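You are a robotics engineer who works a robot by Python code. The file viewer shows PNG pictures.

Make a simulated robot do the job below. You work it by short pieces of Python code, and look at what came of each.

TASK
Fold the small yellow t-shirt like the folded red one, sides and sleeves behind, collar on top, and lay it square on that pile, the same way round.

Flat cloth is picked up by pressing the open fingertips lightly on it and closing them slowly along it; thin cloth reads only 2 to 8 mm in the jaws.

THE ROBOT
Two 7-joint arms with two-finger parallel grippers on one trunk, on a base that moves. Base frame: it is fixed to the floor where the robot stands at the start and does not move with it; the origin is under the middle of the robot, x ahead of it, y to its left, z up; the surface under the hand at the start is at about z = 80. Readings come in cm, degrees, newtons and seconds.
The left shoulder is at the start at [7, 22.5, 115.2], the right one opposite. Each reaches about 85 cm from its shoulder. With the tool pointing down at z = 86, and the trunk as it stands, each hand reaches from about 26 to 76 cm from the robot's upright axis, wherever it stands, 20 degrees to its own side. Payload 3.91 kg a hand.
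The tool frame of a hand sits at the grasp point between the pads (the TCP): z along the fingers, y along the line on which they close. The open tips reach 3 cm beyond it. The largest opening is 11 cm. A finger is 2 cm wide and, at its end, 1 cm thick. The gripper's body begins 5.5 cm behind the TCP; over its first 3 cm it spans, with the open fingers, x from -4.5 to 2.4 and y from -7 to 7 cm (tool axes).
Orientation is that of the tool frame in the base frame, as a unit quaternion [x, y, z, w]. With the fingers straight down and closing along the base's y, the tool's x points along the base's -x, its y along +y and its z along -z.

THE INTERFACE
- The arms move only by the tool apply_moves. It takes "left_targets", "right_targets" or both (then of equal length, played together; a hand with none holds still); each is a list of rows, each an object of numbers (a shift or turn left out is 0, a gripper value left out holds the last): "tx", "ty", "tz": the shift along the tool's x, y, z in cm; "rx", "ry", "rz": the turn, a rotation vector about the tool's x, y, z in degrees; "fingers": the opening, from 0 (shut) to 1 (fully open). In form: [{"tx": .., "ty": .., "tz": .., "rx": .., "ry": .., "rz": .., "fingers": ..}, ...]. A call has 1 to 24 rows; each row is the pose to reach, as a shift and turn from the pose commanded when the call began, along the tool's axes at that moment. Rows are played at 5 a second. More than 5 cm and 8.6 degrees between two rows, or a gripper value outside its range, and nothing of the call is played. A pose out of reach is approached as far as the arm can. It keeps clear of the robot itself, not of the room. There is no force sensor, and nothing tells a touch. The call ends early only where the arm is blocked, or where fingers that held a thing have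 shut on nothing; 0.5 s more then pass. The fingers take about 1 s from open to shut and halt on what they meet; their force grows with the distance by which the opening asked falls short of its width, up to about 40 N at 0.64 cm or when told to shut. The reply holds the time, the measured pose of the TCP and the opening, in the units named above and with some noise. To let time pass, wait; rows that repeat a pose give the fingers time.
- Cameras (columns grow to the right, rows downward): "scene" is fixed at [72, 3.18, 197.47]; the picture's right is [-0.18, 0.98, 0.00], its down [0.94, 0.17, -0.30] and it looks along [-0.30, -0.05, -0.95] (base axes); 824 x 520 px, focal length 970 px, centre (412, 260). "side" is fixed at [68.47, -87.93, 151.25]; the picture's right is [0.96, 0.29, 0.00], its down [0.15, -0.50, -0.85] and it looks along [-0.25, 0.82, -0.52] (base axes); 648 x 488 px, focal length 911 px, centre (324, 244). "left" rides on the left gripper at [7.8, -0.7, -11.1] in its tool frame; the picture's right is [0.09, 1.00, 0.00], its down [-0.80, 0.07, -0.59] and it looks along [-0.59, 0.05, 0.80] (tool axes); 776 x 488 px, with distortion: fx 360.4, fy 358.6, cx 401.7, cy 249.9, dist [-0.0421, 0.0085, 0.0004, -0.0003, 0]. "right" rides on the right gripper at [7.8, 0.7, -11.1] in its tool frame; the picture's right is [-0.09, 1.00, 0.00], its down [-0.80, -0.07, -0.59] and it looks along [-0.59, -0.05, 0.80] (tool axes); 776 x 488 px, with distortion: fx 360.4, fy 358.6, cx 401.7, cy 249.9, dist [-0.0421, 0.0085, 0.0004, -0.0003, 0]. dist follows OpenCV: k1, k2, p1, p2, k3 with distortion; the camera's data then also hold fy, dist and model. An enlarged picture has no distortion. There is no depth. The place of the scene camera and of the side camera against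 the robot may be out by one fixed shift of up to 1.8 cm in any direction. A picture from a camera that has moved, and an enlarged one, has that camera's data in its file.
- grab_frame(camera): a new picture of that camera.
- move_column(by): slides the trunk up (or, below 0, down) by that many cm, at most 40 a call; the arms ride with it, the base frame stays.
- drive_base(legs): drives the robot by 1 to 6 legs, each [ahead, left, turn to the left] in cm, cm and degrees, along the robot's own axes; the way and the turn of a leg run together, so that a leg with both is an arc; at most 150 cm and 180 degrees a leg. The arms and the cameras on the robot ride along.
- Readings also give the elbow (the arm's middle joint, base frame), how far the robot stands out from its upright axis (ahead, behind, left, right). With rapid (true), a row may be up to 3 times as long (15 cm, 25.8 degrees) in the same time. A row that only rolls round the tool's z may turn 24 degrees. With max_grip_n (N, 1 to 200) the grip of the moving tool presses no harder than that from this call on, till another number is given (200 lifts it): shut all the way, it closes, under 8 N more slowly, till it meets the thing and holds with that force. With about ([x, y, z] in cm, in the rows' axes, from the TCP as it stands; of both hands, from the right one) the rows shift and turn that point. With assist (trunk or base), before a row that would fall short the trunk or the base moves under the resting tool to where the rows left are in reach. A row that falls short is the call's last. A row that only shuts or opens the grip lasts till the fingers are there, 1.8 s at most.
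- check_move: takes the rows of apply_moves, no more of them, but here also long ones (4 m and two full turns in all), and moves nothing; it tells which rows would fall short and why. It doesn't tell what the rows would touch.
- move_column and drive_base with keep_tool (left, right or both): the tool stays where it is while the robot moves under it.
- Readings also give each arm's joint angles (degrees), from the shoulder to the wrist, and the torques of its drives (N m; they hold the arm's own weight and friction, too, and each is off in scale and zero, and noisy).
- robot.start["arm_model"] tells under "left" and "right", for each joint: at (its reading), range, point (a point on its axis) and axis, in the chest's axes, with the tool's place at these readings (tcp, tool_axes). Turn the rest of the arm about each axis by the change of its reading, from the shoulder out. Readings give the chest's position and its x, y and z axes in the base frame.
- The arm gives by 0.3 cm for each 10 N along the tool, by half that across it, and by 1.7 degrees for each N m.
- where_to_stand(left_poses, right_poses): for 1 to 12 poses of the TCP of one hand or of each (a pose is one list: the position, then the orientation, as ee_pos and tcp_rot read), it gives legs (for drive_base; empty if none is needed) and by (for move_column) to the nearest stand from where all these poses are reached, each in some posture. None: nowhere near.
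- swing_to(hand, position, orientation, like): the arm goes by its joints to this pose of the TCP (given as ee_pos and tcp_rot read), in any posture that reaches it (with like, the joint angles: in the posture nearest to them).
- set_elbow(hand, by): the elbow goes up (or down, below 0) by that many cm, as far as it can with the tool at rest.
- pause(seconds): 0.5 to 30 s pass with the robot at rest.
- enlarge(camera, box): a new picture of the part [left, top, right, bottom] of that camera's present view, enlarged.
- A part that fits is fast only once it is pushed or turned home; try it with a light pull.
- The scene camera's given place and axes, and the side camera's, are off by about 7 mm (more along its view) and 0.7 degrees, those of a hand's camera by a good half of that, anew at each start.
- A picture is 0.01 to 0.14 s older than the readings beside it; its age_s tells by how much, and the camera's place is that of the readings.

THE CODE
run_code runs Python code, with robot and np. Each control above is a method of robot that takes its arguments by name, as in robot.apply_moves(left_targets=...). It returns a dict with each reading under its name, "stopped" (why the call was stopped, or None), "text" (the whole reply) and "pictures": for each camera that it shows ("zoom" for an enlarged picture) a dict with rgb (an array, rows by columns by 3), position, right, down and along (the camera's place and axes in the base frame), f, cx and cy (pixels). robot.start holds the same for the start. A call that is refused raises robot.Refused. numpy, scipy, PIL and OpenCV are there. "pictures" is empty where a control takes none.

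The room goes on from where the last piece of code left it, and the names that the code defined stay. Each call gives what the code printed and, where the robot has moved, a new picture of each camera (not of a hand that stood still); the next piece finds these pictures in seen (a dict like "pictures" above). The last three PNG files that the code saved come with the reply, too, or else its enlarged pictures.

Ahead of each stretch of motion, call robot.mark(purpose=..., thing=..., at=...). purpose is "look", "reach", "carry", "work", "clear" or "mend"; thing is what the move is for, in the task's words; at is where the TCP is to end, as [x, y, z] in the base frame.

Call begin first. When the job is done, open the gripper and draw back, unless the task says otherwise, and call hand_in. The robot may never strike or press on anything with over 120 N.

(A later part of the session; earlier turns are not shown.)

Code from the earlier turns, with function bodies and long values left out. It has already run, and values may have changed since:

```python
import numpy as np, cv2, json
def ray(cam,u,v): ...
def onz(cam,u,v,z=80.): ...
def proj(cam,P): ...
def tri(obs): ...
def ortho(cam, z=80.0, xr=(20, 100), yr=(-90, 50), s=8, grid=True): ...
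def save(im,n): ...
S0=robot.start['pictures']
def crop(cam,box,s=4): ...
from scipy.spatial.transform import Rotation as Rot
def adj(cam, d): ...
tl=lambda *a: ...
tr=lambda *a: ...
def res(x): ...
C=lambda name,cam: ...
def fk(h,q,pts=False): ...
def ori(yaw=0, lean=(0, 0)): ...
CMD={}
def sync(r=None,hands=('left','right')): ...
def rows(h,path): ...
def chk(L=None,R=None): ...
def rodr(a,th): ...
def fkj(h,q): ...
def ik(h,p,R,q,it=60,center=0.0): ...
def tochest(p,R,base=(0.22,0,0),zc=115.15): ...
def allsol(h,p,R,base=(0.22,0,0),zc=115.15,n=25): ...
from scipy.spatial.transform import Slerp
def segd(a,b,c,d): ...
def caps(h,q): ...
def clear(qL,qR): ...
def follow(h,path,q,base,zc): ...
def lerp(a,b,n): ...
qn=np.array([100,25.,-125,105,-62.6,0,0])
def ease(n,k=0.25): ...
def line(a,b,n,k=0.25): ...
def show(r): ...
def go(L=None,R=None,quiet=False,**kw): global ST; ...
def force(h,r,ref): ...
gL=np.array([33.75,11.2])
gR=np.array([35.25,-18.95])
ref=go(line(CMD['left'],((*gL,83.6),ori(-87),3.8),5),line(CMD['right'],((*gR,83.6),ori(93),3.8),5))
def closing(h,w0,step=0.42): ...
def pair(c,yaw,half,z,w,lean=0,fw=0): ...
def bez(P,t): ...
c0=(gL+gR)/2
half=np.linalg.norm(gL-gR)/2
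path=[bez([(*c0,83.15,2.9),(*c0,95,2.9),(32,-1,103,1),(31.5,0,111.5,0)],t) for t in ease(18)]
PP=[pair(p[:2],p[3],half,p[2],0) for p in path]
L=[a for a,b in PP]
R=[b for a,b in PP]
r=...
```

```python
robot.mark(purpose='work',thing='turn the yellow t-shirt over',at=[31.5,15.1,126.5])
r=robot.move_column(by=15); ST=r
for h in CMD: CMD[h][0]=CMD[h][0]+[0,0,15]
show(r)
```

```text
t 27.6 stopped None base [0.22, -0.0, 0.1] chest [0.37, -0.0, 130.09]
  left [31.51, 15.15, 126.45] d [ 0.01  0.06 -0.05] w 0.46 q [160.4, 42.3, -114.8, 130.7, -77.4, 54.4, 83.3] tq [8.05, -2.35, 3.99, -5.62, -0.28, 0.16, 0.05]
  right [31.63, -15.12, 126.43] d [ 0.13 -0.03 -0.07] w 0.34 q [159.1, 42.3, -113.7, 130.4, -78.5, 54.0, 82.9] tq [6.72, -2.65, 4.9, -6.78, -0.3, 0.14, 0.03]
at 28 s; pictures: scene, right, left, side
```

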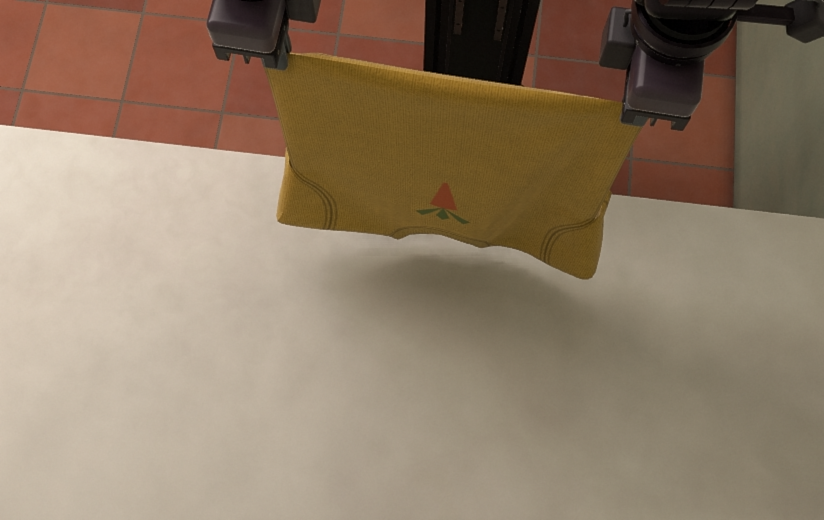

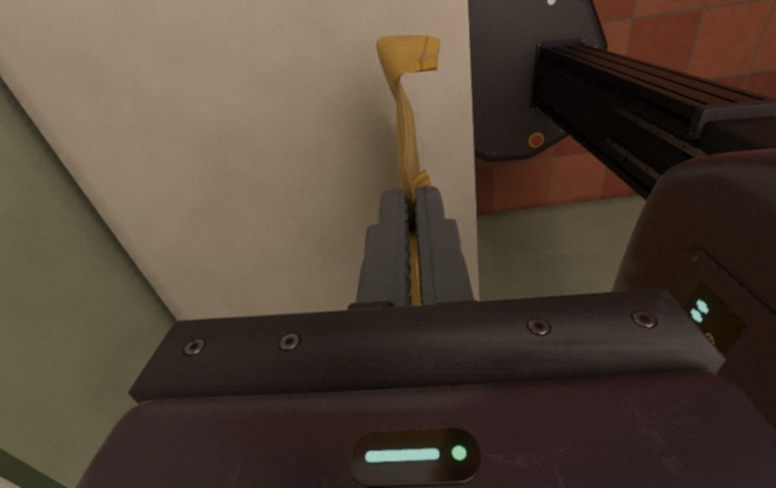

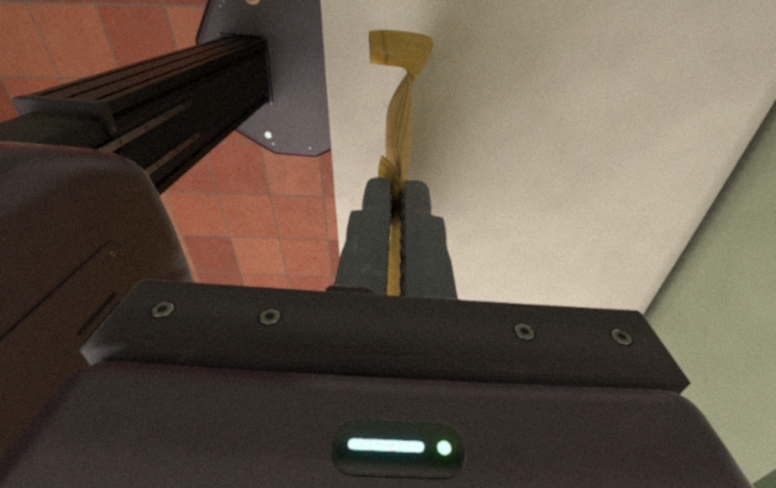

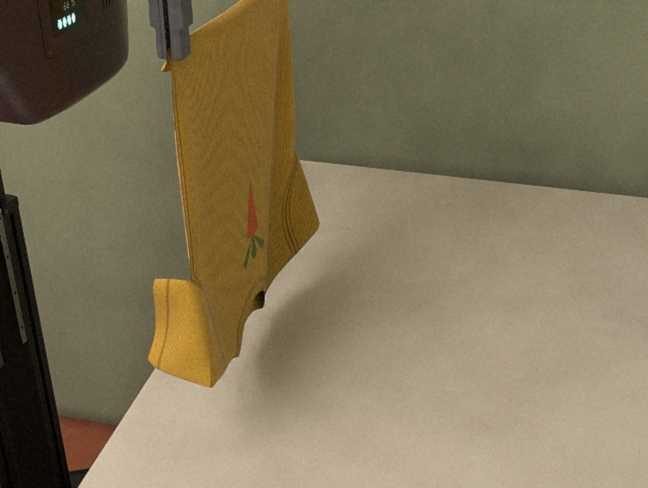

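```python
cs=C('side',seen['side']);cc=C('scene',seen['scene'])
print(tri([(cs,239,356),(cc,398,239)]),tri([(cs,262,306),(cc,482,247)]),tri([(cs,211,386),(cc,279,222)]),tri([(cs,319,227),(cc,591,279)]))
path=[bez([(31.5,126.5),(33,122.5),(42,115),(56,103)],t) for t in ease(18,0.2)]
PP=[pair((p[0],0),0,half,p[1],0) for p in path]
L=[a for a,b in PP];R=[b for a,b in PP]
r=chk(L,R)
print(np.array(path))
```

```text
(array([31.96, -5.18, 81.99]), [0.012386967215426942, 0.012386967215426353]) (array([31.16,  5.31, 82.26]), [0.06821400992664865, 0.0682140099266541]) (array([ 34.59, -18.92,  88.85]), [0.04341214322602373, 0.043412143226022236]) (array([34.85, 18.41, 87.78]), [0.04701507604831366, 0.04701507604830501])
every row is in reach
[[ 31.55 126.38]
 [ 31.71 126.02]
 [ 32.06 125.38]
 [ 32.7  124.42]
 [ 33.58 123.3 ]
 [ 34.66 122.08]
 [ 35.94 120.75]
 [ 37.41 119.31]
 [ 39.06 117.75]
 [ 40.9  116.08]
 [ 42.91 114.29]
 [ 45.09 112.38]
 [ 47.43 110.34]
 [ 49.94 108.19]
 [ 52.47 106.02]
 [ 54.4  104.37]
 [ 55.6  103.35]
 [ 56.   103.  ]]
at 30 s; pictures: scene, side
```

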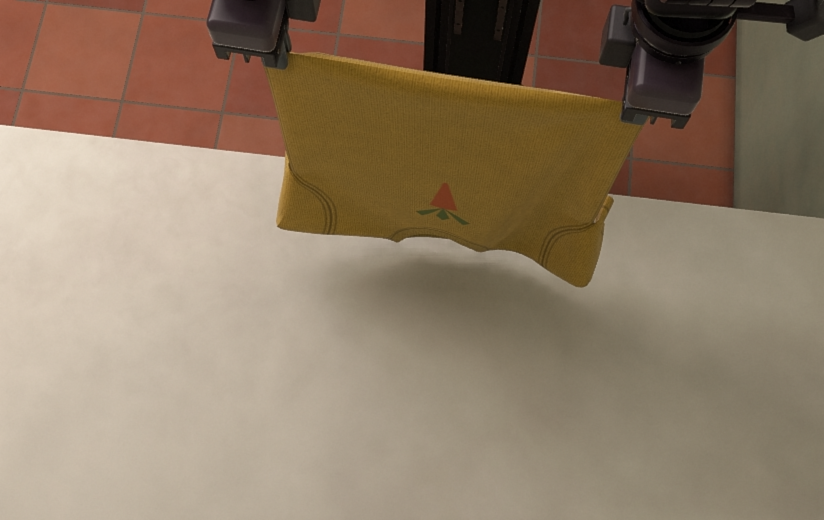

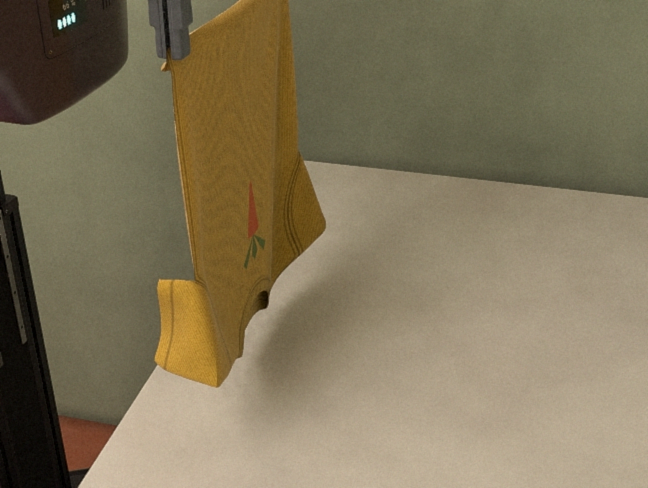

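```python
path=[bez([(31.5,126.5),(34,123.5),(43,115),(56,103.5)],t) for t in ease(18,0.2)]
PP=[pair((p[0],0),0,half,p[1],0) for p in path]
L=[a for a,b in PP];R=[b for a,b in PP]
robot.mark(purpose='work',thing='lay the yellow t-shirt face down',at=list(L[-1][0]))
r=go(L,R)
```

```text
t 34.7 stopped None base [0.22, -0.0, 0.1] chest [0.66, 0.01, 130.17]
  left [55.93, 15.11, 103.55] d [-0.07  0.02  0.05] w 0.46 q [113.1, 21.9, -127.6, 83.1, -63.7, 24.2, 60.1] tq [18.46, 0.54, 5.49, -2.32, -0.15, -0.02, 0.08]
  right [56.06, -15.06, 103.47] d [ 0.06  0.03 -0.03] w 0.34 q [112.1, 22.1, -126.4, 82.4, -64.8, 23.6, 59.2] tq [16.34, -1.32, 6.1, -3.85, -0.17, 0.04, 0.07]
at 35 s; pictures: scene, right, left, side
```

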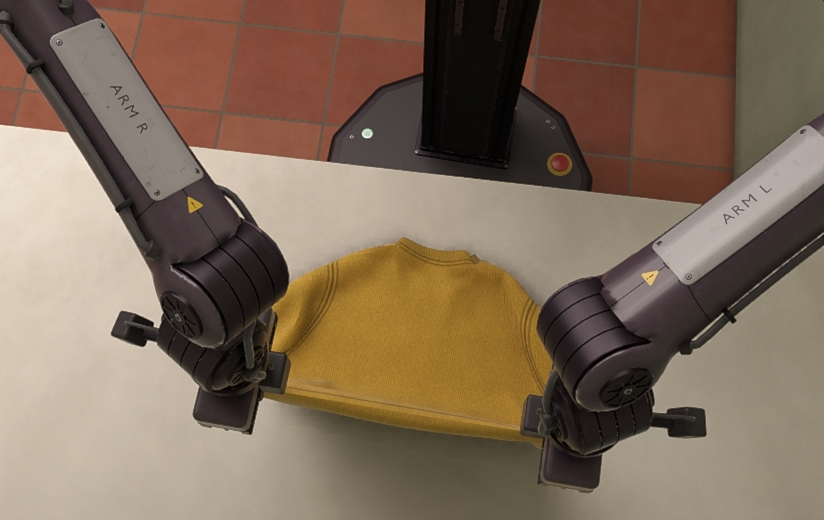

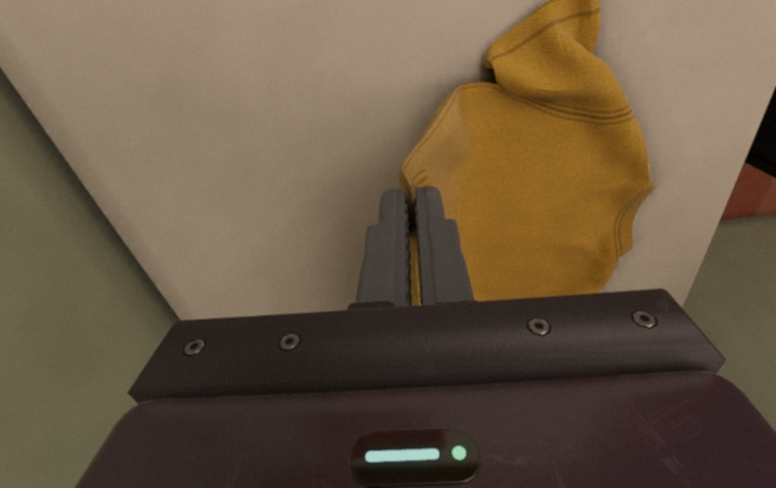

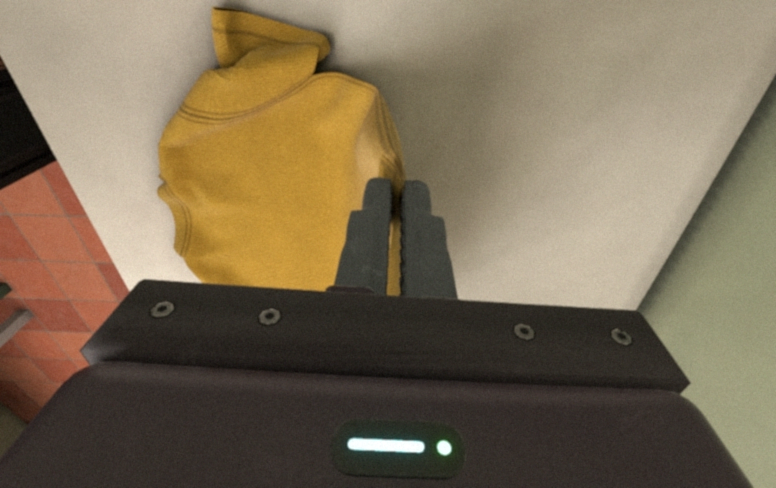

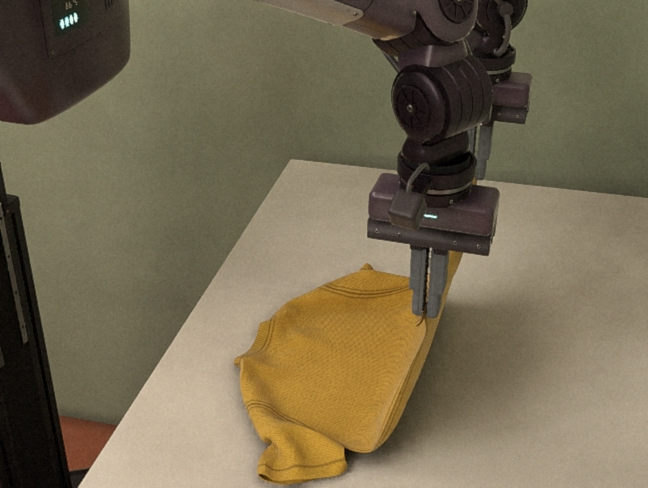

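```python
robot.mark(purpose='work',thing='lay the yellow t-shirt face down',at=[56,15.1,103.5])
r=robot.drive_base(legs=[[13,0,0]],keep_tool='both'); ST=r; show(r); print(r['text'])
```

```text
t 38.2 stopped None base [13.22, -0.05, -0.1] chest [13.76, -0.0, 130.18]
  left [56.13, 15.19, 103.51] d [0.13 0.1  0.01] w 0.46 q [117.9, 36.0, -123.9, 115.6, -65.4, 12.8, 76.0] tq [13.59, -0.9, 5.85, -1.23, -0.22, 0.16, 0.02]
  right [56.26, -14.98, 103.53] d [0.26 0.11 0.03] w 0.34 q [116.7, 36.3, -122.4, 115.1, -66.7, 12.4, 75.5] tq [11.82, -2.15, 6.81, -1.89, -0.13, 0.12, 0.03]
time_s: 38.2
left_ee_pos: [56.13, 15.19, 103.51]
left_tcp_rot: [0.705, 0.709, 0.001, 0.002]
left_width: 0.46
left_joint angles: [117.9, 36.0, -123.9, 115.6, -65.4, 12.8, 76.0]
left_joint torques: [13.59, -0.9, 5.85, -1.23, -0.22, 0.16, 0.02]
left_elbow: [43.0, 38.8, 141.0]
right_ee_pos: [56.26, -14.98, 103.53]
right_tcp_rot: [-0.706, 0.708, 0.0, 0.001]
right_width: 0.34
right_joint angles: [116.7, 36.3, -122.4, 115.1, -66.7, 12.4, 75.5]
right_joint torques: [11.82, -2.15, 6.81, -1.89, -0.13, 0.12, 0.03]
right_elbow: [43.2, -38.9, 140.5]
trunk travel left (down, up): [-79.7, 14.3]
robot x, y, heading: [13.22, -0.05, -0.1]
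stands out: [49.0, 26.0, 46.0, 46.0]
chest position: [13.76, -0.0, 130.18]
chest axes: [[1.0, 0.0015, -0.0046], [-0.0015, 1.0, 0.0], [0.0046, 0.0, 1.0]]
at 38 s; pictures: scene, side
```

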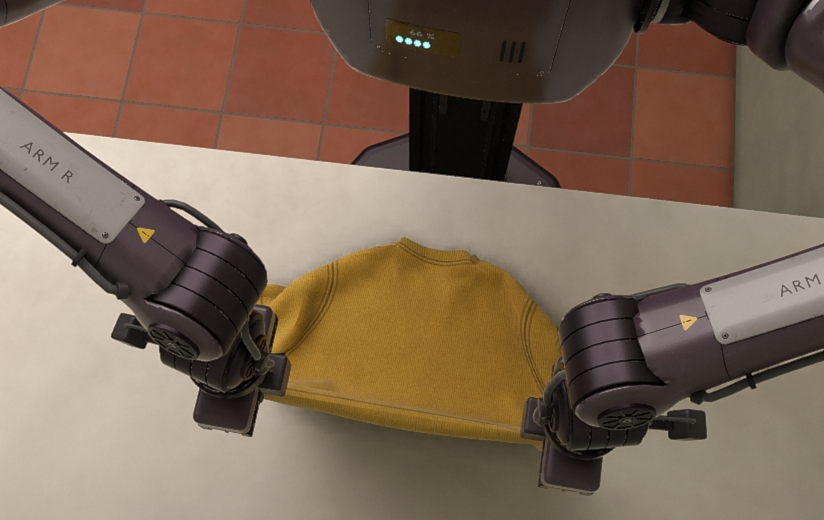

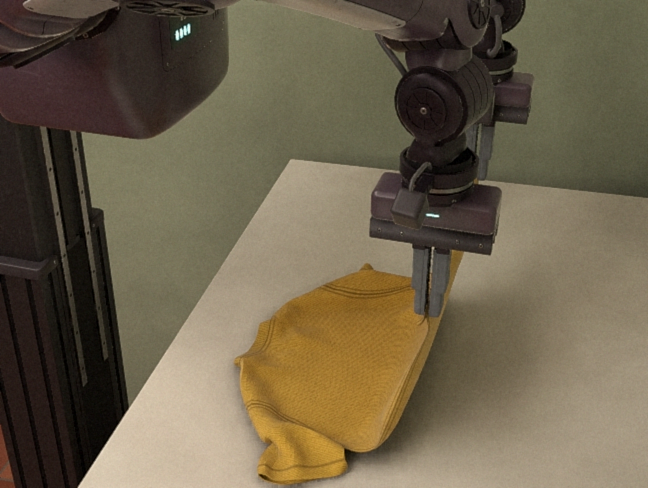

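```python
sync(ST)
path=[bez([(56.2,103.5),(66,97),(70,87),(74.7,84.4)],t) for t in ease(16,0.25)]
PP=[pair((p[0],0.1),0,half,p[1],0) for p in path]
L=[a for a,b in PP];R=[b for a,b in PP]
r=chk(L,R)
if 'fall short' not in r['text']:
    robot.mark(purpose='work',thing='lay the yellow t-shirt face down',at=list(L[-1][0]))
    r=go(L,R)
```

```text
every row is in reach
t 42.7 stopped None base [13.2, -0.05, -0.1] chest [13.88, -0.0, 130.21]
  left [74.61, 15.1, 84.43] d [-0.09 -0.09  0.03] w 0.46 q [80.2, 6.4, -123.8, 39.1, -58.6, 19.2, 40.8] tq [20.28, 0.58, 3.18, -1.82, -0.19, -0.04, 0.1]
  right [74.69, -14.95, 84.43] d [-0.01  0.04  0.03] w 0.34 q [80.7, 6.2, -125.4, 39.5, -57.7, 20.3, 42.4] tq [18.23, 0.02, 3.88, -2.85, -0.15, 0.03, 0.04]
at 43 s; pictures: scene, right, left, side
```

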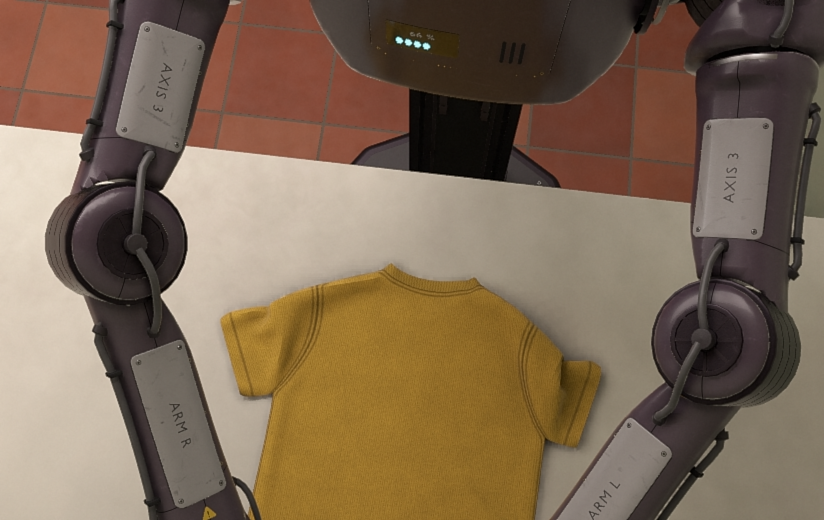

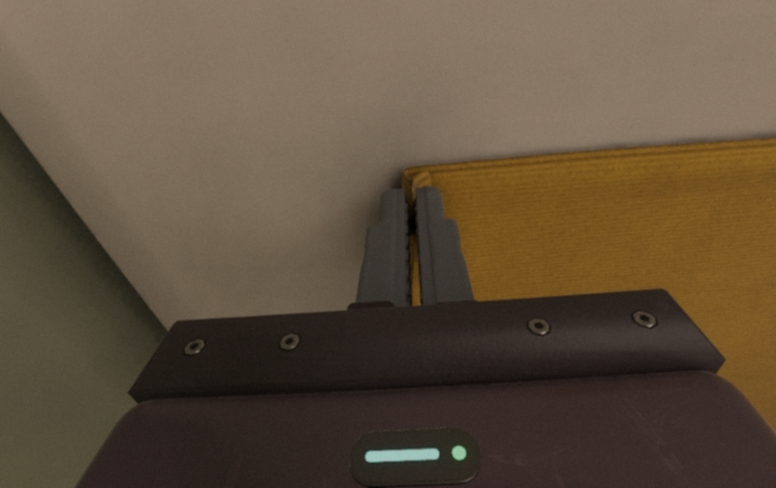

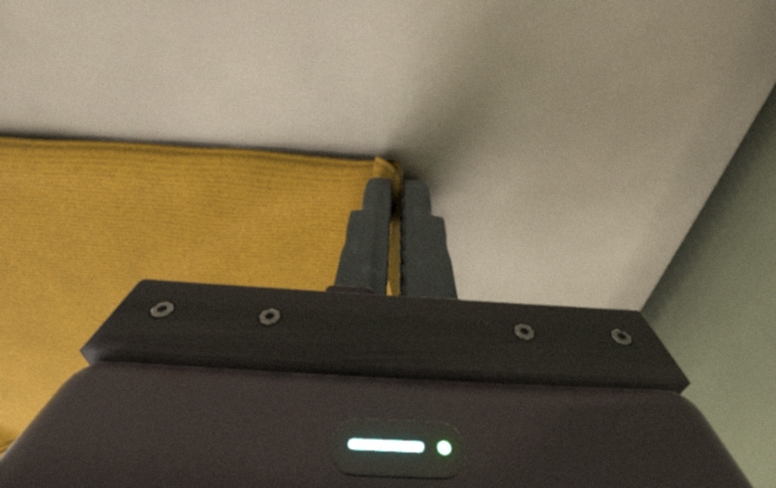

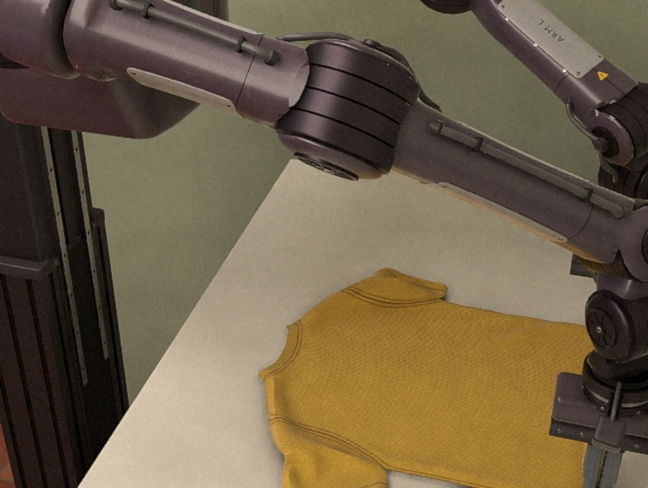

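```python
PP=[pair((x,0.1),0,half,z,w) for x,z,w in [(74.9,84.4,1.4),(75.3,84.4,2.2),(75.8,84.4,3.0),(76.3,84.5,3.8),(76.5,84.8,4.4)]]
L=[a for a,b in PP];R=[b for a,b in PP]
r=chk(L,R)
if 'fall short' not in r['text']:
    robot.mark(purpose='clear',thing='hem of the yellow t-shirt',at=list(L[-1][0]))
    r=go(L,R)
```

```text
every row is in reach
t 44.8 stopped None base [13.2, -0.05, -0.1] chest [13.89, 0.02, 130.21]
  left [76.4, 15.16, 84.82] d [-0.1  -0.03  0.02] w 4.37 q [78.1, -0.2, -128.5, 25.9, -59.3, 27.3, 37.5] tq [20.26, -0.24, 1.39, -3.09, -0.16, 0.14, 0.06]
  right [76.44, -14.99, 84.83] d [-0.06  0.    0.03] w 4.41 q [78.7, 0.3, -129.7, 27.4, -58.2, 27.9, 39.4] tq [18.47, -1.43, 2.05, -3.81, -0.23, -0.02, 0.03]
at 45 s; pictures: scene, right, left, side
```

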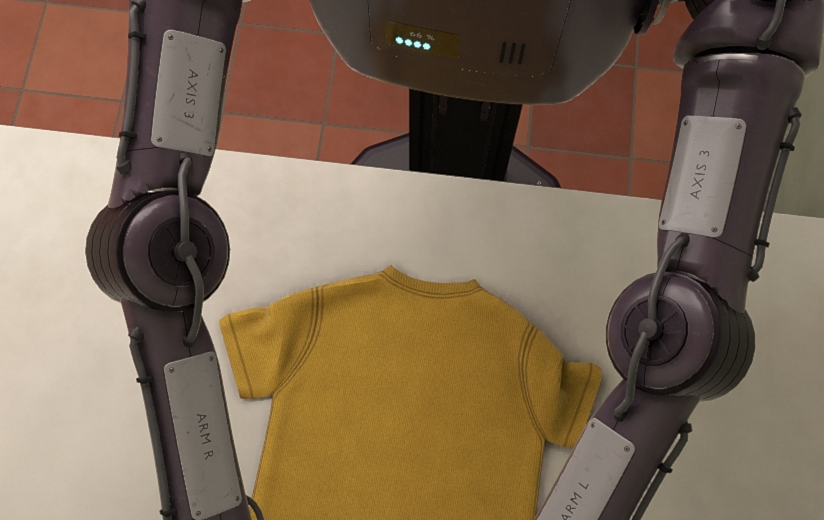

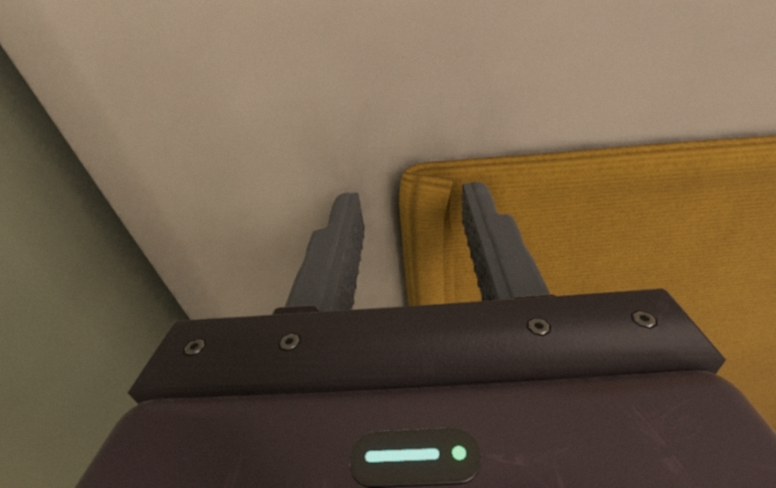

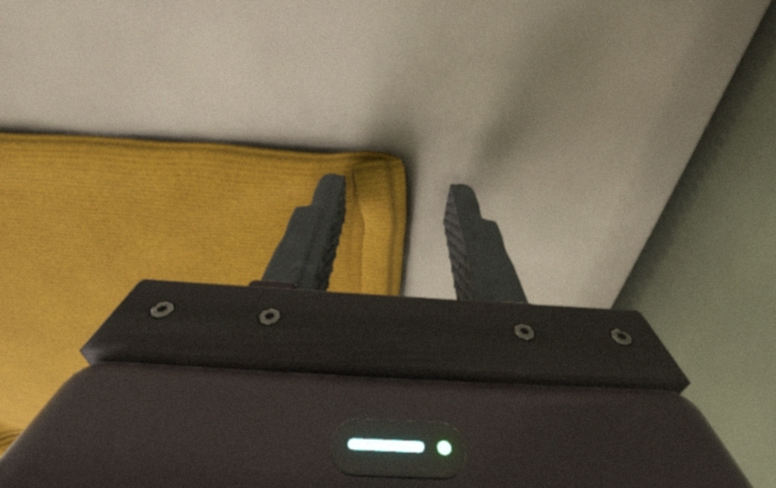

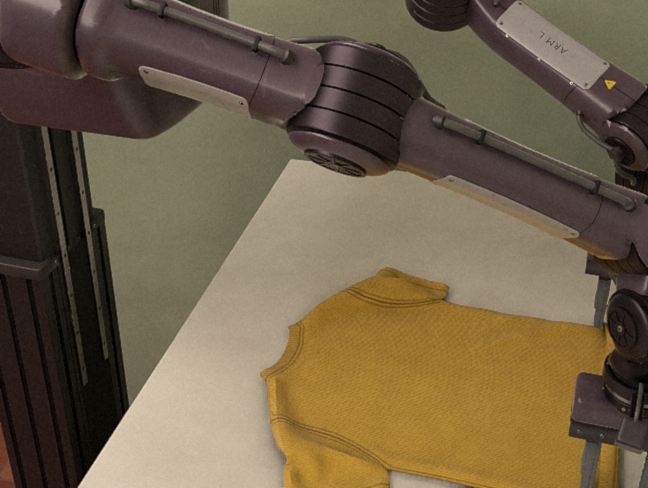

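```python
a=robot.enlarge(camera='right',box=[320,120,560,320])['pictures']['zoom'];b=robot.enlarge(camera='left',box=[250,110,490,310])['pictures']['zoom'];c=robot.enlarge(camera='side',box=[480,290,648,488])['pictures']['zoom']
cr=C('right',seen['right']);cl=C('left',seen['left'])
for z in (80.5,81,81.5): print(z,onz(cr,400,200,z),onz(cr,447,200,z),onz(cl,407,200,z),onz(cl,357,200,z))
```

```text
80.5 [ 76.82 -14.79  80.5 ] [ 74.57 -14.59  80.5 ] [77.   14.56 80.5 ] [74.61 14.34 80.5 ]
81 [ 76.79 -15.06  81.  ] [ 74.62 -14.86  81.  ] [76.97 14.84 81.  ] [74.66 14.62 81.  ]
81.5 [ 76.76 -15.33  81.5 ] [ 74.66 -15.14  81.5 ] [76.94 15.11 81.5 ] [74.7  14.91 81.5 ]
at 45 s; pictures: 045_zoom.png, 046_zoom.png, 047_zoom.png
```

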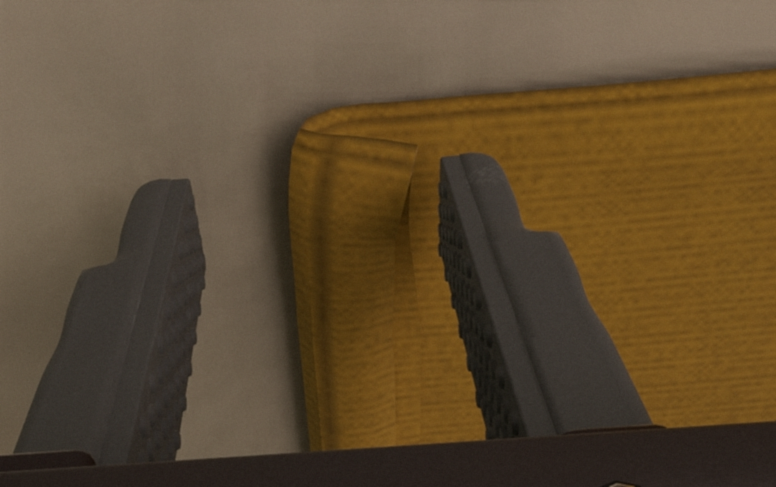

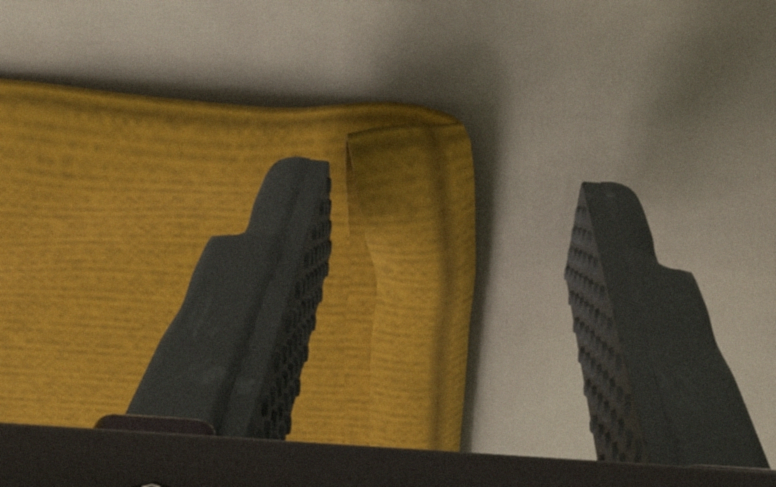

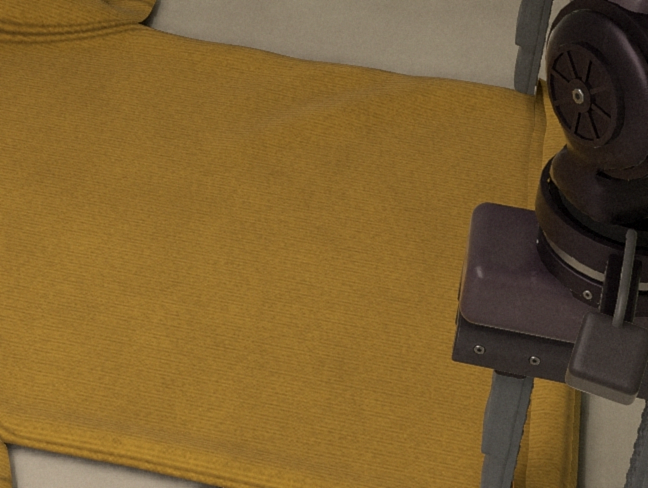

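```python
def wipe_pose(x,zlow,th,w):
    t=np.radians(th);zv=np.array([np.sin(t),-np.cos(t)]);u=np.array([np.cos(t),np.sin(t)])
    T=np.array([x,zlow+np.sin(t)*0.8]); p=T-3*zv+w/2*u
    return pair((p[0],0.1),0,half,p[1],w,fw=th)
PP=[wipe_pose(*a,4.4) for a in [(74.1,81.4,2),(73.9,80.9,5),(74.3,80.75,8),(75.1,80.75,10),(76,80.75,12),(77,80.75,14),(78,80.7,16),(79,80.7,18),(80,80.7,20),(80.8,80.9,21),(81.2,81.8,21),(81,83.5,20),(80.5,85,18)]]
L=[a for a,b in PP];R=[b for a,b in PP]
r=chk(L,R)
if 'fall short' not in r['text']:
    robot.mark(purpose='work',thing='smooth the curled hem of the yellow t-shirt',at=list(L[-1][0]))
    r=go(L,R)
```

```text
every row is in reach
t 48.6 stopped None base [13.2, -0.05, -0.1] chest [13.92, -0.0, 130.21]
  left [81.63, 15.13, 88.81] d [-0.04 -0.06  0.03] w 4.37 q [83.4, 12.1, -117.4, 46.4, -49.9, 2.6, 41.0] tq [20.58, 1.01, 4.42, -1.17, 0.3, -0.24, 0.12]
  right [81.68, -14.94, 88.84] d [0.01 0.05 0.06] w 4.41 q [84.1, 12.0, -119.3, 46.9, -49.0, 3.6, 42.6] tq [17.93, -1.08, 4.64, -2.86, 0.22, -0.12, 0.07]
at 49 s; pictures: scene, right, left, side
```

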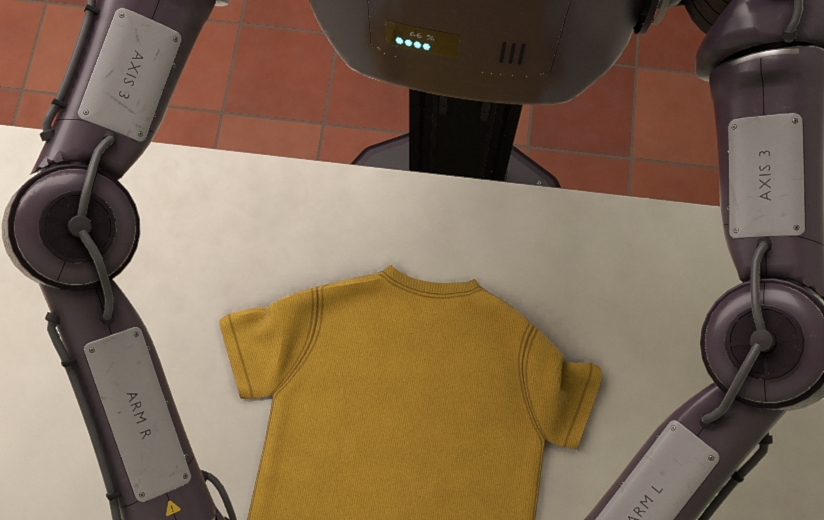

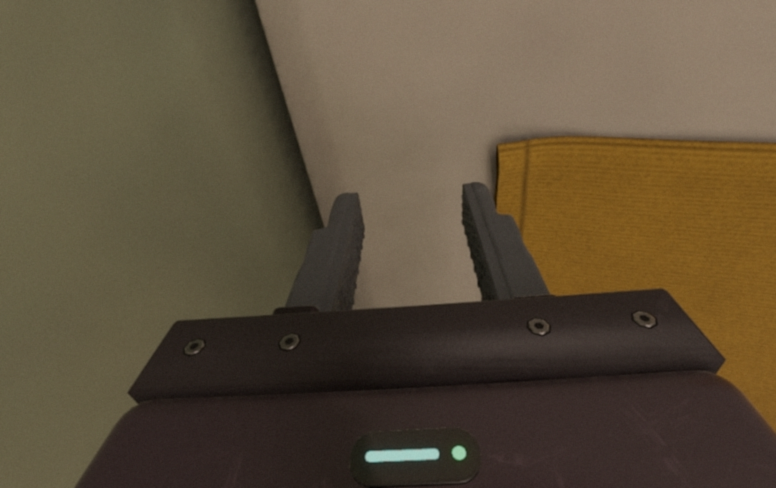

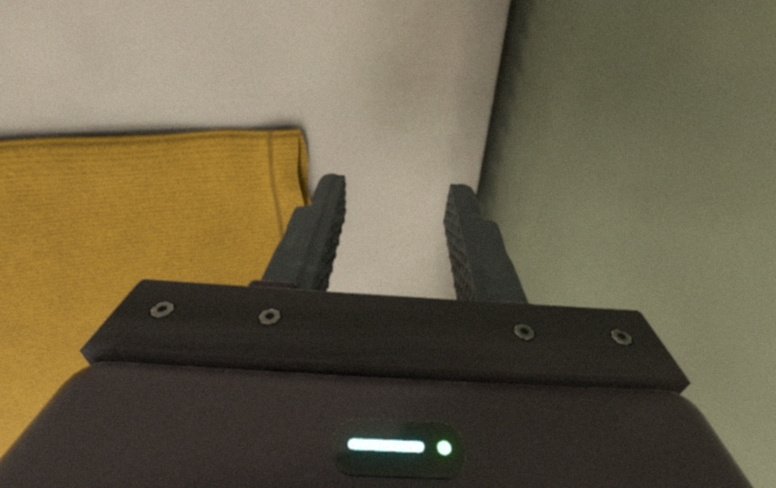

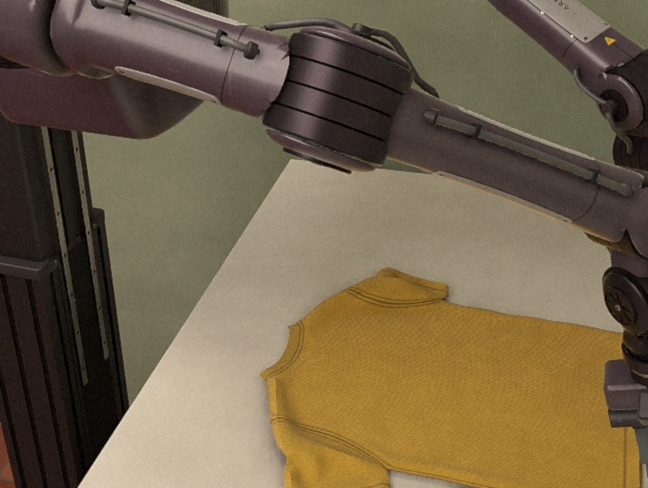

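```python
P3=dict(seen)
cr=C('right',seen['right']);cl=C('left',seen['left']);cc=C('scene',seen['scene']);cs=C('side',seen['side'])
print('hem',onz(cr,498,145,80.4),onz(cl,301,128,80.4))
print('sides',onz(cr,770,144,80.3),onz(cl,5,140,80.3))
zc1=robot.enlarge(camera='scene',box=[190,230,630,500])['pictures']['zoom']
zs1=robot.enlarge(camera='side',box=[240,250,648,488])['pictures']['zoom']
zl=robot.enlarge(camera='scene',box=[490,300,640,470])['pictures']['zoom']
save(ortho(C('scene',zc1),80.4,xr=(28,66),yr=(-30,30),s=18),'a.png')
save(zs1['rgb'],'b.png');save(zl['rgb'],'c.png')
```

```text
hem [ 79.32 -15.95  80.4 ] [79.15 16.64 80.4 ]
sides [ 67.77 -16.43  80.3 ] [66.87 16.45 80.3 ]
at 49 s; pictures: a.png, b.png, c.png
```

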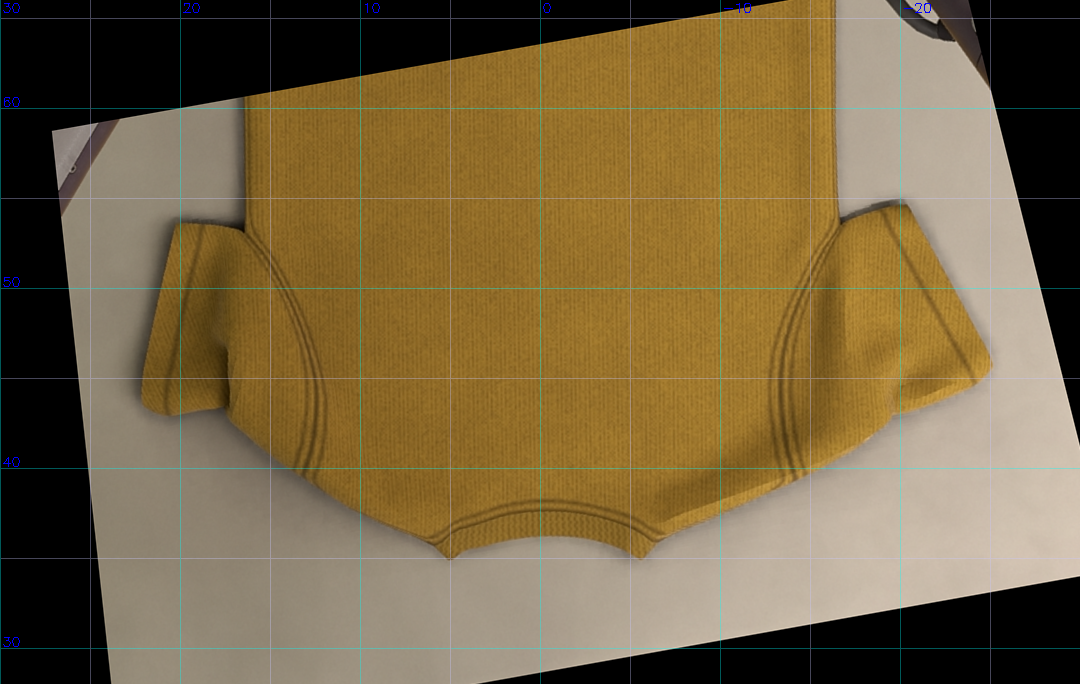

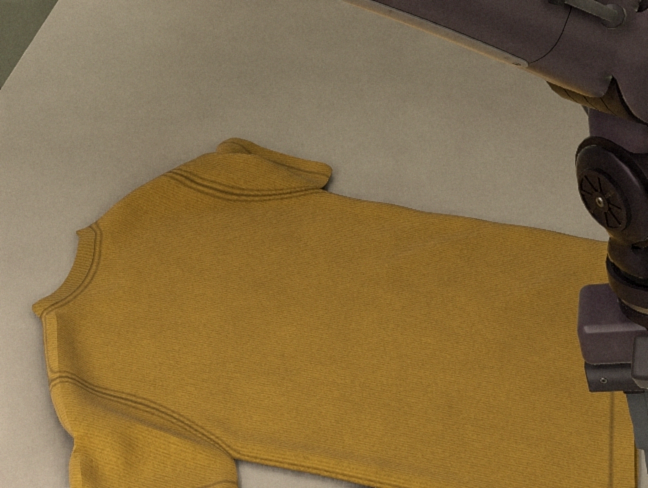

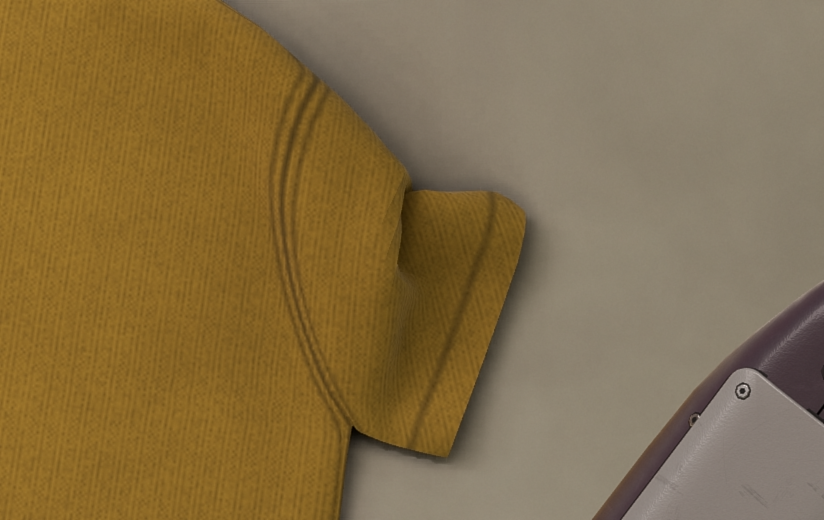

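```python
c=C('scene',S0['scene']); print('left wall',onz(c,738,20,0),onz(c,736,190,0))
c=C('left',P3['left']); print('far edge',onz(c,509,10,80),onz(c,484,170,80))
c=C('right',P3['right']); print('far edge',onz(c,256,5,80),onz(c,320,215,80))
def fold_paths(sg,S,Sm,Hx,Hm,yawS0,n=20,edge=9.15,zend=(84.7,84.4),zs0=83.15):
    # sg=+1 left side. S: sleeve pinch now; Sm: its place on the flat shirt; Hm: |y| of hem pinch
    apex=edge+0.35; rs=Sm[1]-apex; rh=Hm-apex; near=[];far=[]
    for t in ease(n,0.15):
        a=np.pi*t; b=min(1,t/0.25); b=b*b*(3-2*b)
        y=edge+(rs+0.35*np.cos(a)*(1 if t<.5 else 2))*np.cos(a); z=zs0+(rs+0.2)*np.sin(a)*(1-0.12*t)+(zend[0]-zs0)*t
        p=np.array([Sm[0],y,z]); p[:2]+=(1-b)*(np.array([S[0],abs(S[1])])-[Sm[0],edge+rs+0.35]); p[1]*=sg
        near.append((p,ori(180+sg*(yawS0*(1-t)+25*t)),0))
        y=edge+(rh+0.35*np.cos(a)*(1 if t<.5 else 2))*np.cos(a); z=zs0+(rh+0.3)*np.sin(a)+(zend[1]-zs0)*t
        far.append((np.array([Hx,sg*y,z]),ori(180),0))
    return near,far
near,far=fold_paths(1,(45.3,18.9),(46.5,22.1),75,13.7,-9,n=7)
near=[((45.3,20.1,83.2),ori(171),0)]+near; far=[((75,15,83.2),ori(180),0)]+far
for base in [(13.2,0,15),(13.2,0,22),(15,0,12),(15,-2,18),(14,-4,22),(16,-3,15),(17,0,10),(17,-3,20)]:
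  for zc in (118,124,130):
    a=follow('left',near[:1]*3+near,qn,base,zc)[3:];b=follow('right',far[:1]*3+far,qn,base,zc)[3:]
    print(base,zc,'err',round(max(x[1] for x in a),1),round(max(x[1] for x in b),1),'marg',round(min(x[2] for x in a)),round(min(x[2] for x in b)),'clear',round(min(clear(x[0],y[0]) for x,y in zip(a,b)),1),b[0][0][3].round())
```

```text
left wall [-62.34  56.8   -0.  ] [-19.82  59.48   0.  ]
far edge [89.9  22.51 80.  ] [90.66 13.55 80.  ]
far edge [ 92.21 -23.19  80.  ] [ 91.56 -10.23  80.  ]
(13.2, 0, 15) 118 err 0.0 0.1 marg 10 0 clear 4.3 21.0
(13.2, 0, 15) 124 err 0.0 1.4 marg 10 0 clear 4.3 29.0
(13.2, 0, 15) 130 err 0.0 2.9 marg 10 0 clear 3.0 27.0
(13.2, 0, 22) 118 err 0.0 0.0 marg 3 17 clear 5.3 39.0
(13.2, 0, 22) 124 err 0.0 0.0 marg 3 14 clear 6.2 27.0
(13.2, 0, 22) 130 err 0.0 0.4 marg 4 0 clear 6.6 18.0
(15, 0, 12) 118 err 0.0 0.0 marg 13 0 clear 5.1 24.0
(15, 0, 12) 124 err 0.0 0.8 marg 12 0 clear 5.0 16.0
(15, 0, 12) 130 err 0.0 2.1 marg 13 0 clear 3.6 11.0
(15, -2, 18) 118 err 0.0 0.0 marg 11 9 clear 6.5 31.0
(15, -2, 18) 124 err 0.0 0.0 marg 10 0 clear 6.9 18.0
(15, -2, 18) 130 err 0.0 1.8 marg 11 0 clear 6.5 27.0
(14, -4, 22) 118 err 0.0 0.0 marg 10 8 clear 6.9 28.0
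(14, -4, 22) 124 err 0.0 0.3 marg 10 0 clear 7.2 18.0
(14, -4, 22) 130 err 0.0 2.0 marg 10 0 clear 6.6 27.0
(16, -3, 15) 118 err 0.0 0.0 marg 15 1 clear 6.9 28.0
(16, -3, 15) 124 err 0.0 0.7 marg 15 0 clear 6.9 16.0
(16, -3, 15) 130 err 0.0 2.0 marg 15 0 clear 5.4 11.0
(17, 0, 10) 118 err 0.0 0.0 marg 9 1 clear 6.1 30.0
(17, 0, 10) 124 err 0.0 0.5 marg 13 0 clear 6.2 26.0
(17, 0, 10) 130 err 0.0 1.7 marg 15 0 clear 5.3 20.0
(17, -3, 20) 118 err 0.0 0.0 marg 10 16 clear 8.0 41.0
(17, -3, 20) 124 err 0.0 0.0 marg 10 11 clear 8.7 30.0
(17, -3, 20) 130 err 0.0 0.2 marg 11 0 clear 9.2 16.0
at 49 s; pictures: none, as the robot has not moved
```

```python
def base_now(): 
    b=ST['robot x, y, heading']; return np.array(b,float)
def rel(pose,bfrom,bto):
    # pose wanted once the robot stands at bfrom -> same arm pose while it stands at bto
    Ra=Rot.from_euler('z',bfrom[2],degrees=True).as_matrix();Rb=Rot.from_euler('z',bto[2],degrees=True).as_matrix()
    M=Rb@Ra.T
    return (M@(np.array(pose[0],float)-[bfrom[0],bfrom[1],0])+[bto[0],bto[1],0],M@pose[1],pose[2])
def curve(a,b,ctrl,n,k=0.25):
    sl=Slerp([0,1],Rot.from_matrix([a[1],b[1]]))
    return [(bez([a[0],*ctrl,b[0]],t),sl(min(1,t)).as_matrix(),a[2]*(1-t)+b[2]*t) for t in ease(n,k)]
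def leg_to(b):
    n=base_now(); d=Rot.from_euler('z',-n[2],degrees=True).as_matrix()[:2,:2]@(np.array(b[:2])-n[:2]); return [float(d[0]),float(d[1]),float(b[2]-n[2])]
B1=(15.5,-2,20)
tL=rel(((45.3,20.1,101),ori(171),2.8),B1,base_now()); tR=rel(((75,15,101),ori(180),2.8),B1,base_now())
print(tL[0],tR[0])
L=curve(CMD['left'],tL,[(72,15,99)],20,0.2);R=curve(CMD['right'],tR,[(79,-13,97)],20,0.2)
r=chk(L,R)
if 'fall short' not in r['text']:
    robot.mark(purpose='reach',thing='left sleeve and hem corner of the yellow t-shirt',at=[45.3,20.1,89])
    r=go(L,R)
    r=robot.drive_base(legs=[leg_to(B1)]); ST=r; sync(r); show(r)
    r=robot.move_column(by=-12); ST=r; sync(r); show(r)
```

```text
[ 48.78  10.46 101.  ] [ 74.92  -4.53 101.  ]
every row is in reach
t 53.8 stopped None base [13.2, -0.04, -0.1] chest [13.78, 0.07, 130.14]
  left [48.74, 10.41, 101.0] d [-0.04 -0.05  0.  ] w 2.85 q [119.6, 26.6, -126.7, 127.2, -57.0, 7.9, -24.8] tq [12.54, 0.87, 5.03, -0.39, -0.17, 0.03, 0.08]
  right [74.84, -4.61, 100.97] d [-0.08 -0.08 -0.03] w 2.81 q [102.0, -2.4, -128.2, 50.6, -65.7, 33.2, -13.5] tq [18.17, -0.28, 4.21, -5.19, -0.12, 0.12, 0.02]
t 55.5 stopped None base [15.84, -1.48, 19.6] chest [16.3, -1.21, 130.14]
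  left [45.73, 20.31, 101.03] d [0. 0. 0.] w 2.85 q [119.6, 26.7, -126.7, 127.3, -57.0, 7.9, -24.7] tq [12.13, 0.03, 4.78, -0.82, -0.22, 0.13, 0.04]
  right [75.4, 15.02, 101.08] d [0. 0. 0.] w 2.81 q [102.1, -2.5, -128.2, 50.5, -65.7, 33.2, -13.6] tq [17.5, -0.19, 4.07, -5.18, -0.03, 0.06, 0.01]
t 57.5 stopped None base [15.84, -1.48, 19.6] chest [16.25, -1.19, 118.13]
  left [45.71, 20.32, 89.09] d [0. 0. 0.] w 2.85 q [119.7, 26.7, -126.7, 127.2, -57.0, 8.0, -24.8] tq [12.27, 0.1, 4.7, -0.76, -0.08, -0.04, 0.01]
  right [75.42, 15.07, 89.17] d [0. 0. 0.] w 2.81 q [102.2, -2.7, -128.6, 50.4, -65.5, 33.7, -13.5] tq [17.43, -0.23, 4.02, -5.3, -0.04, -0.02, 0.0]
at 58 s; pictures: scene, right, left, side
```

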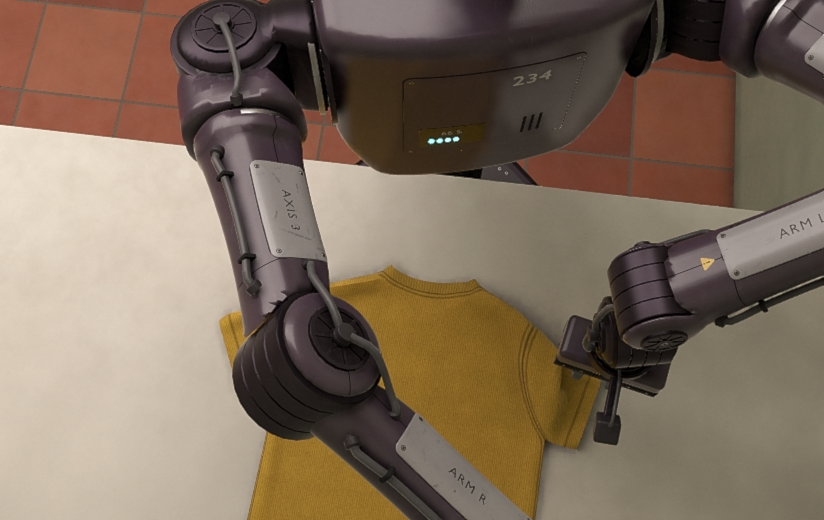

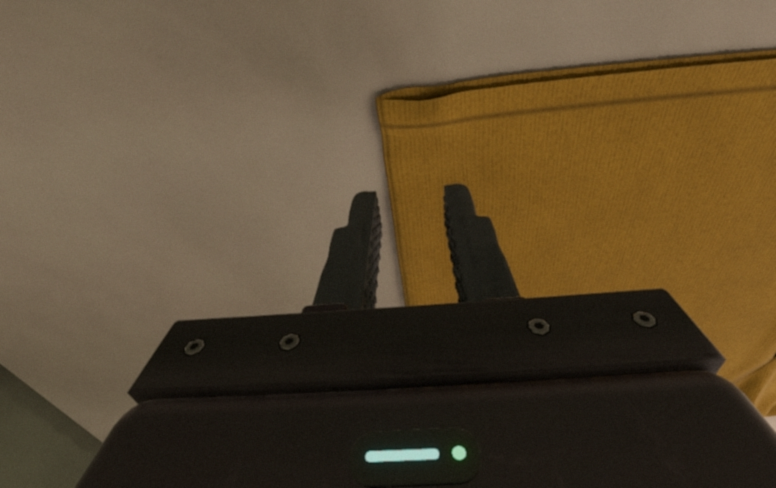

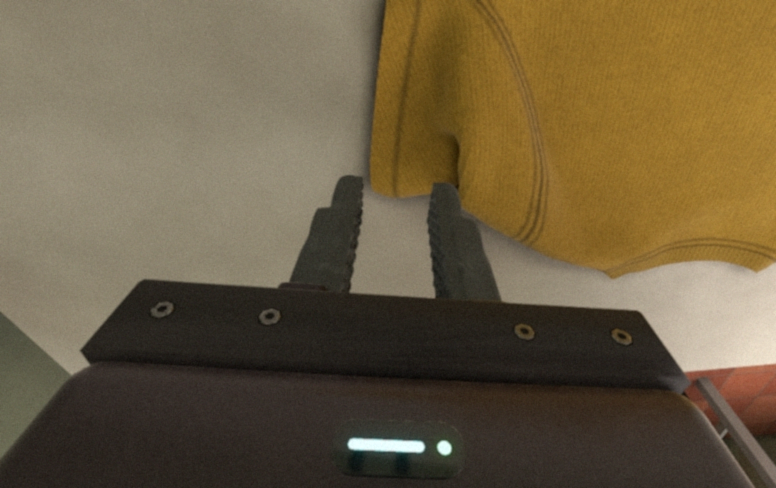

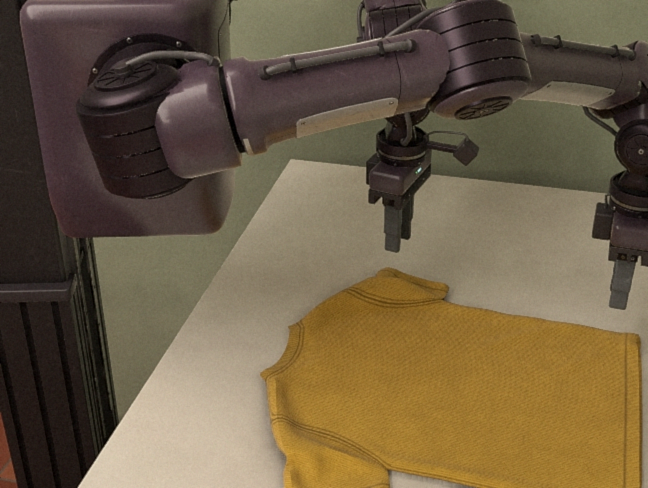

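```python
P4=dict(seen)
cl=C('left',seen['left']);cr=C('right',seen['right'])
print('hem corner',onz(cr,377,94,80.3),'edge',onz(cr,390,190,80.3),onz(cr,406,300,80.3))
print('cuff tip',tri([(cl,372,187),(C('scene',zl),524,212)]),'stitch top',tri([(cl,397,197),(C('scene',zl),492,191)]),'pleat',tri([(cl,459,187),(C('scene',zl),409,180)]))
print('collar',onz(cl,613,279,80.3),onz(cl,757,272,80.3))
save(np.hstack([ortho(cl,81,xr=(32,56),yr=(4,28),s=22),ortho(cr,80.4,xr=(60,84),yr=(0,24),s=22)]),'a.png')
```

```text
hem corner [79.03 16.21 80.3 ] edge [73.42 16.19 80.3 ] [64.08 16.07 80.3 ]
cuff tip (array([43.37, 22.2 , 79.65]), [0.0008086128934401989, 0.0008086128934443194]) stitch top (array([42.94, 20.69, 80.4 ]), [0.03774008861210838, 0.03774008861210455]) pleat (array([43.4 , 17.14, 80.89]), [0.29694340908306505, 0.2969434090830656])
collar [35.03  5.26 80.3 ] [34.91 -5.59 80.3 ]
at 58 s; pictures: a.png
```

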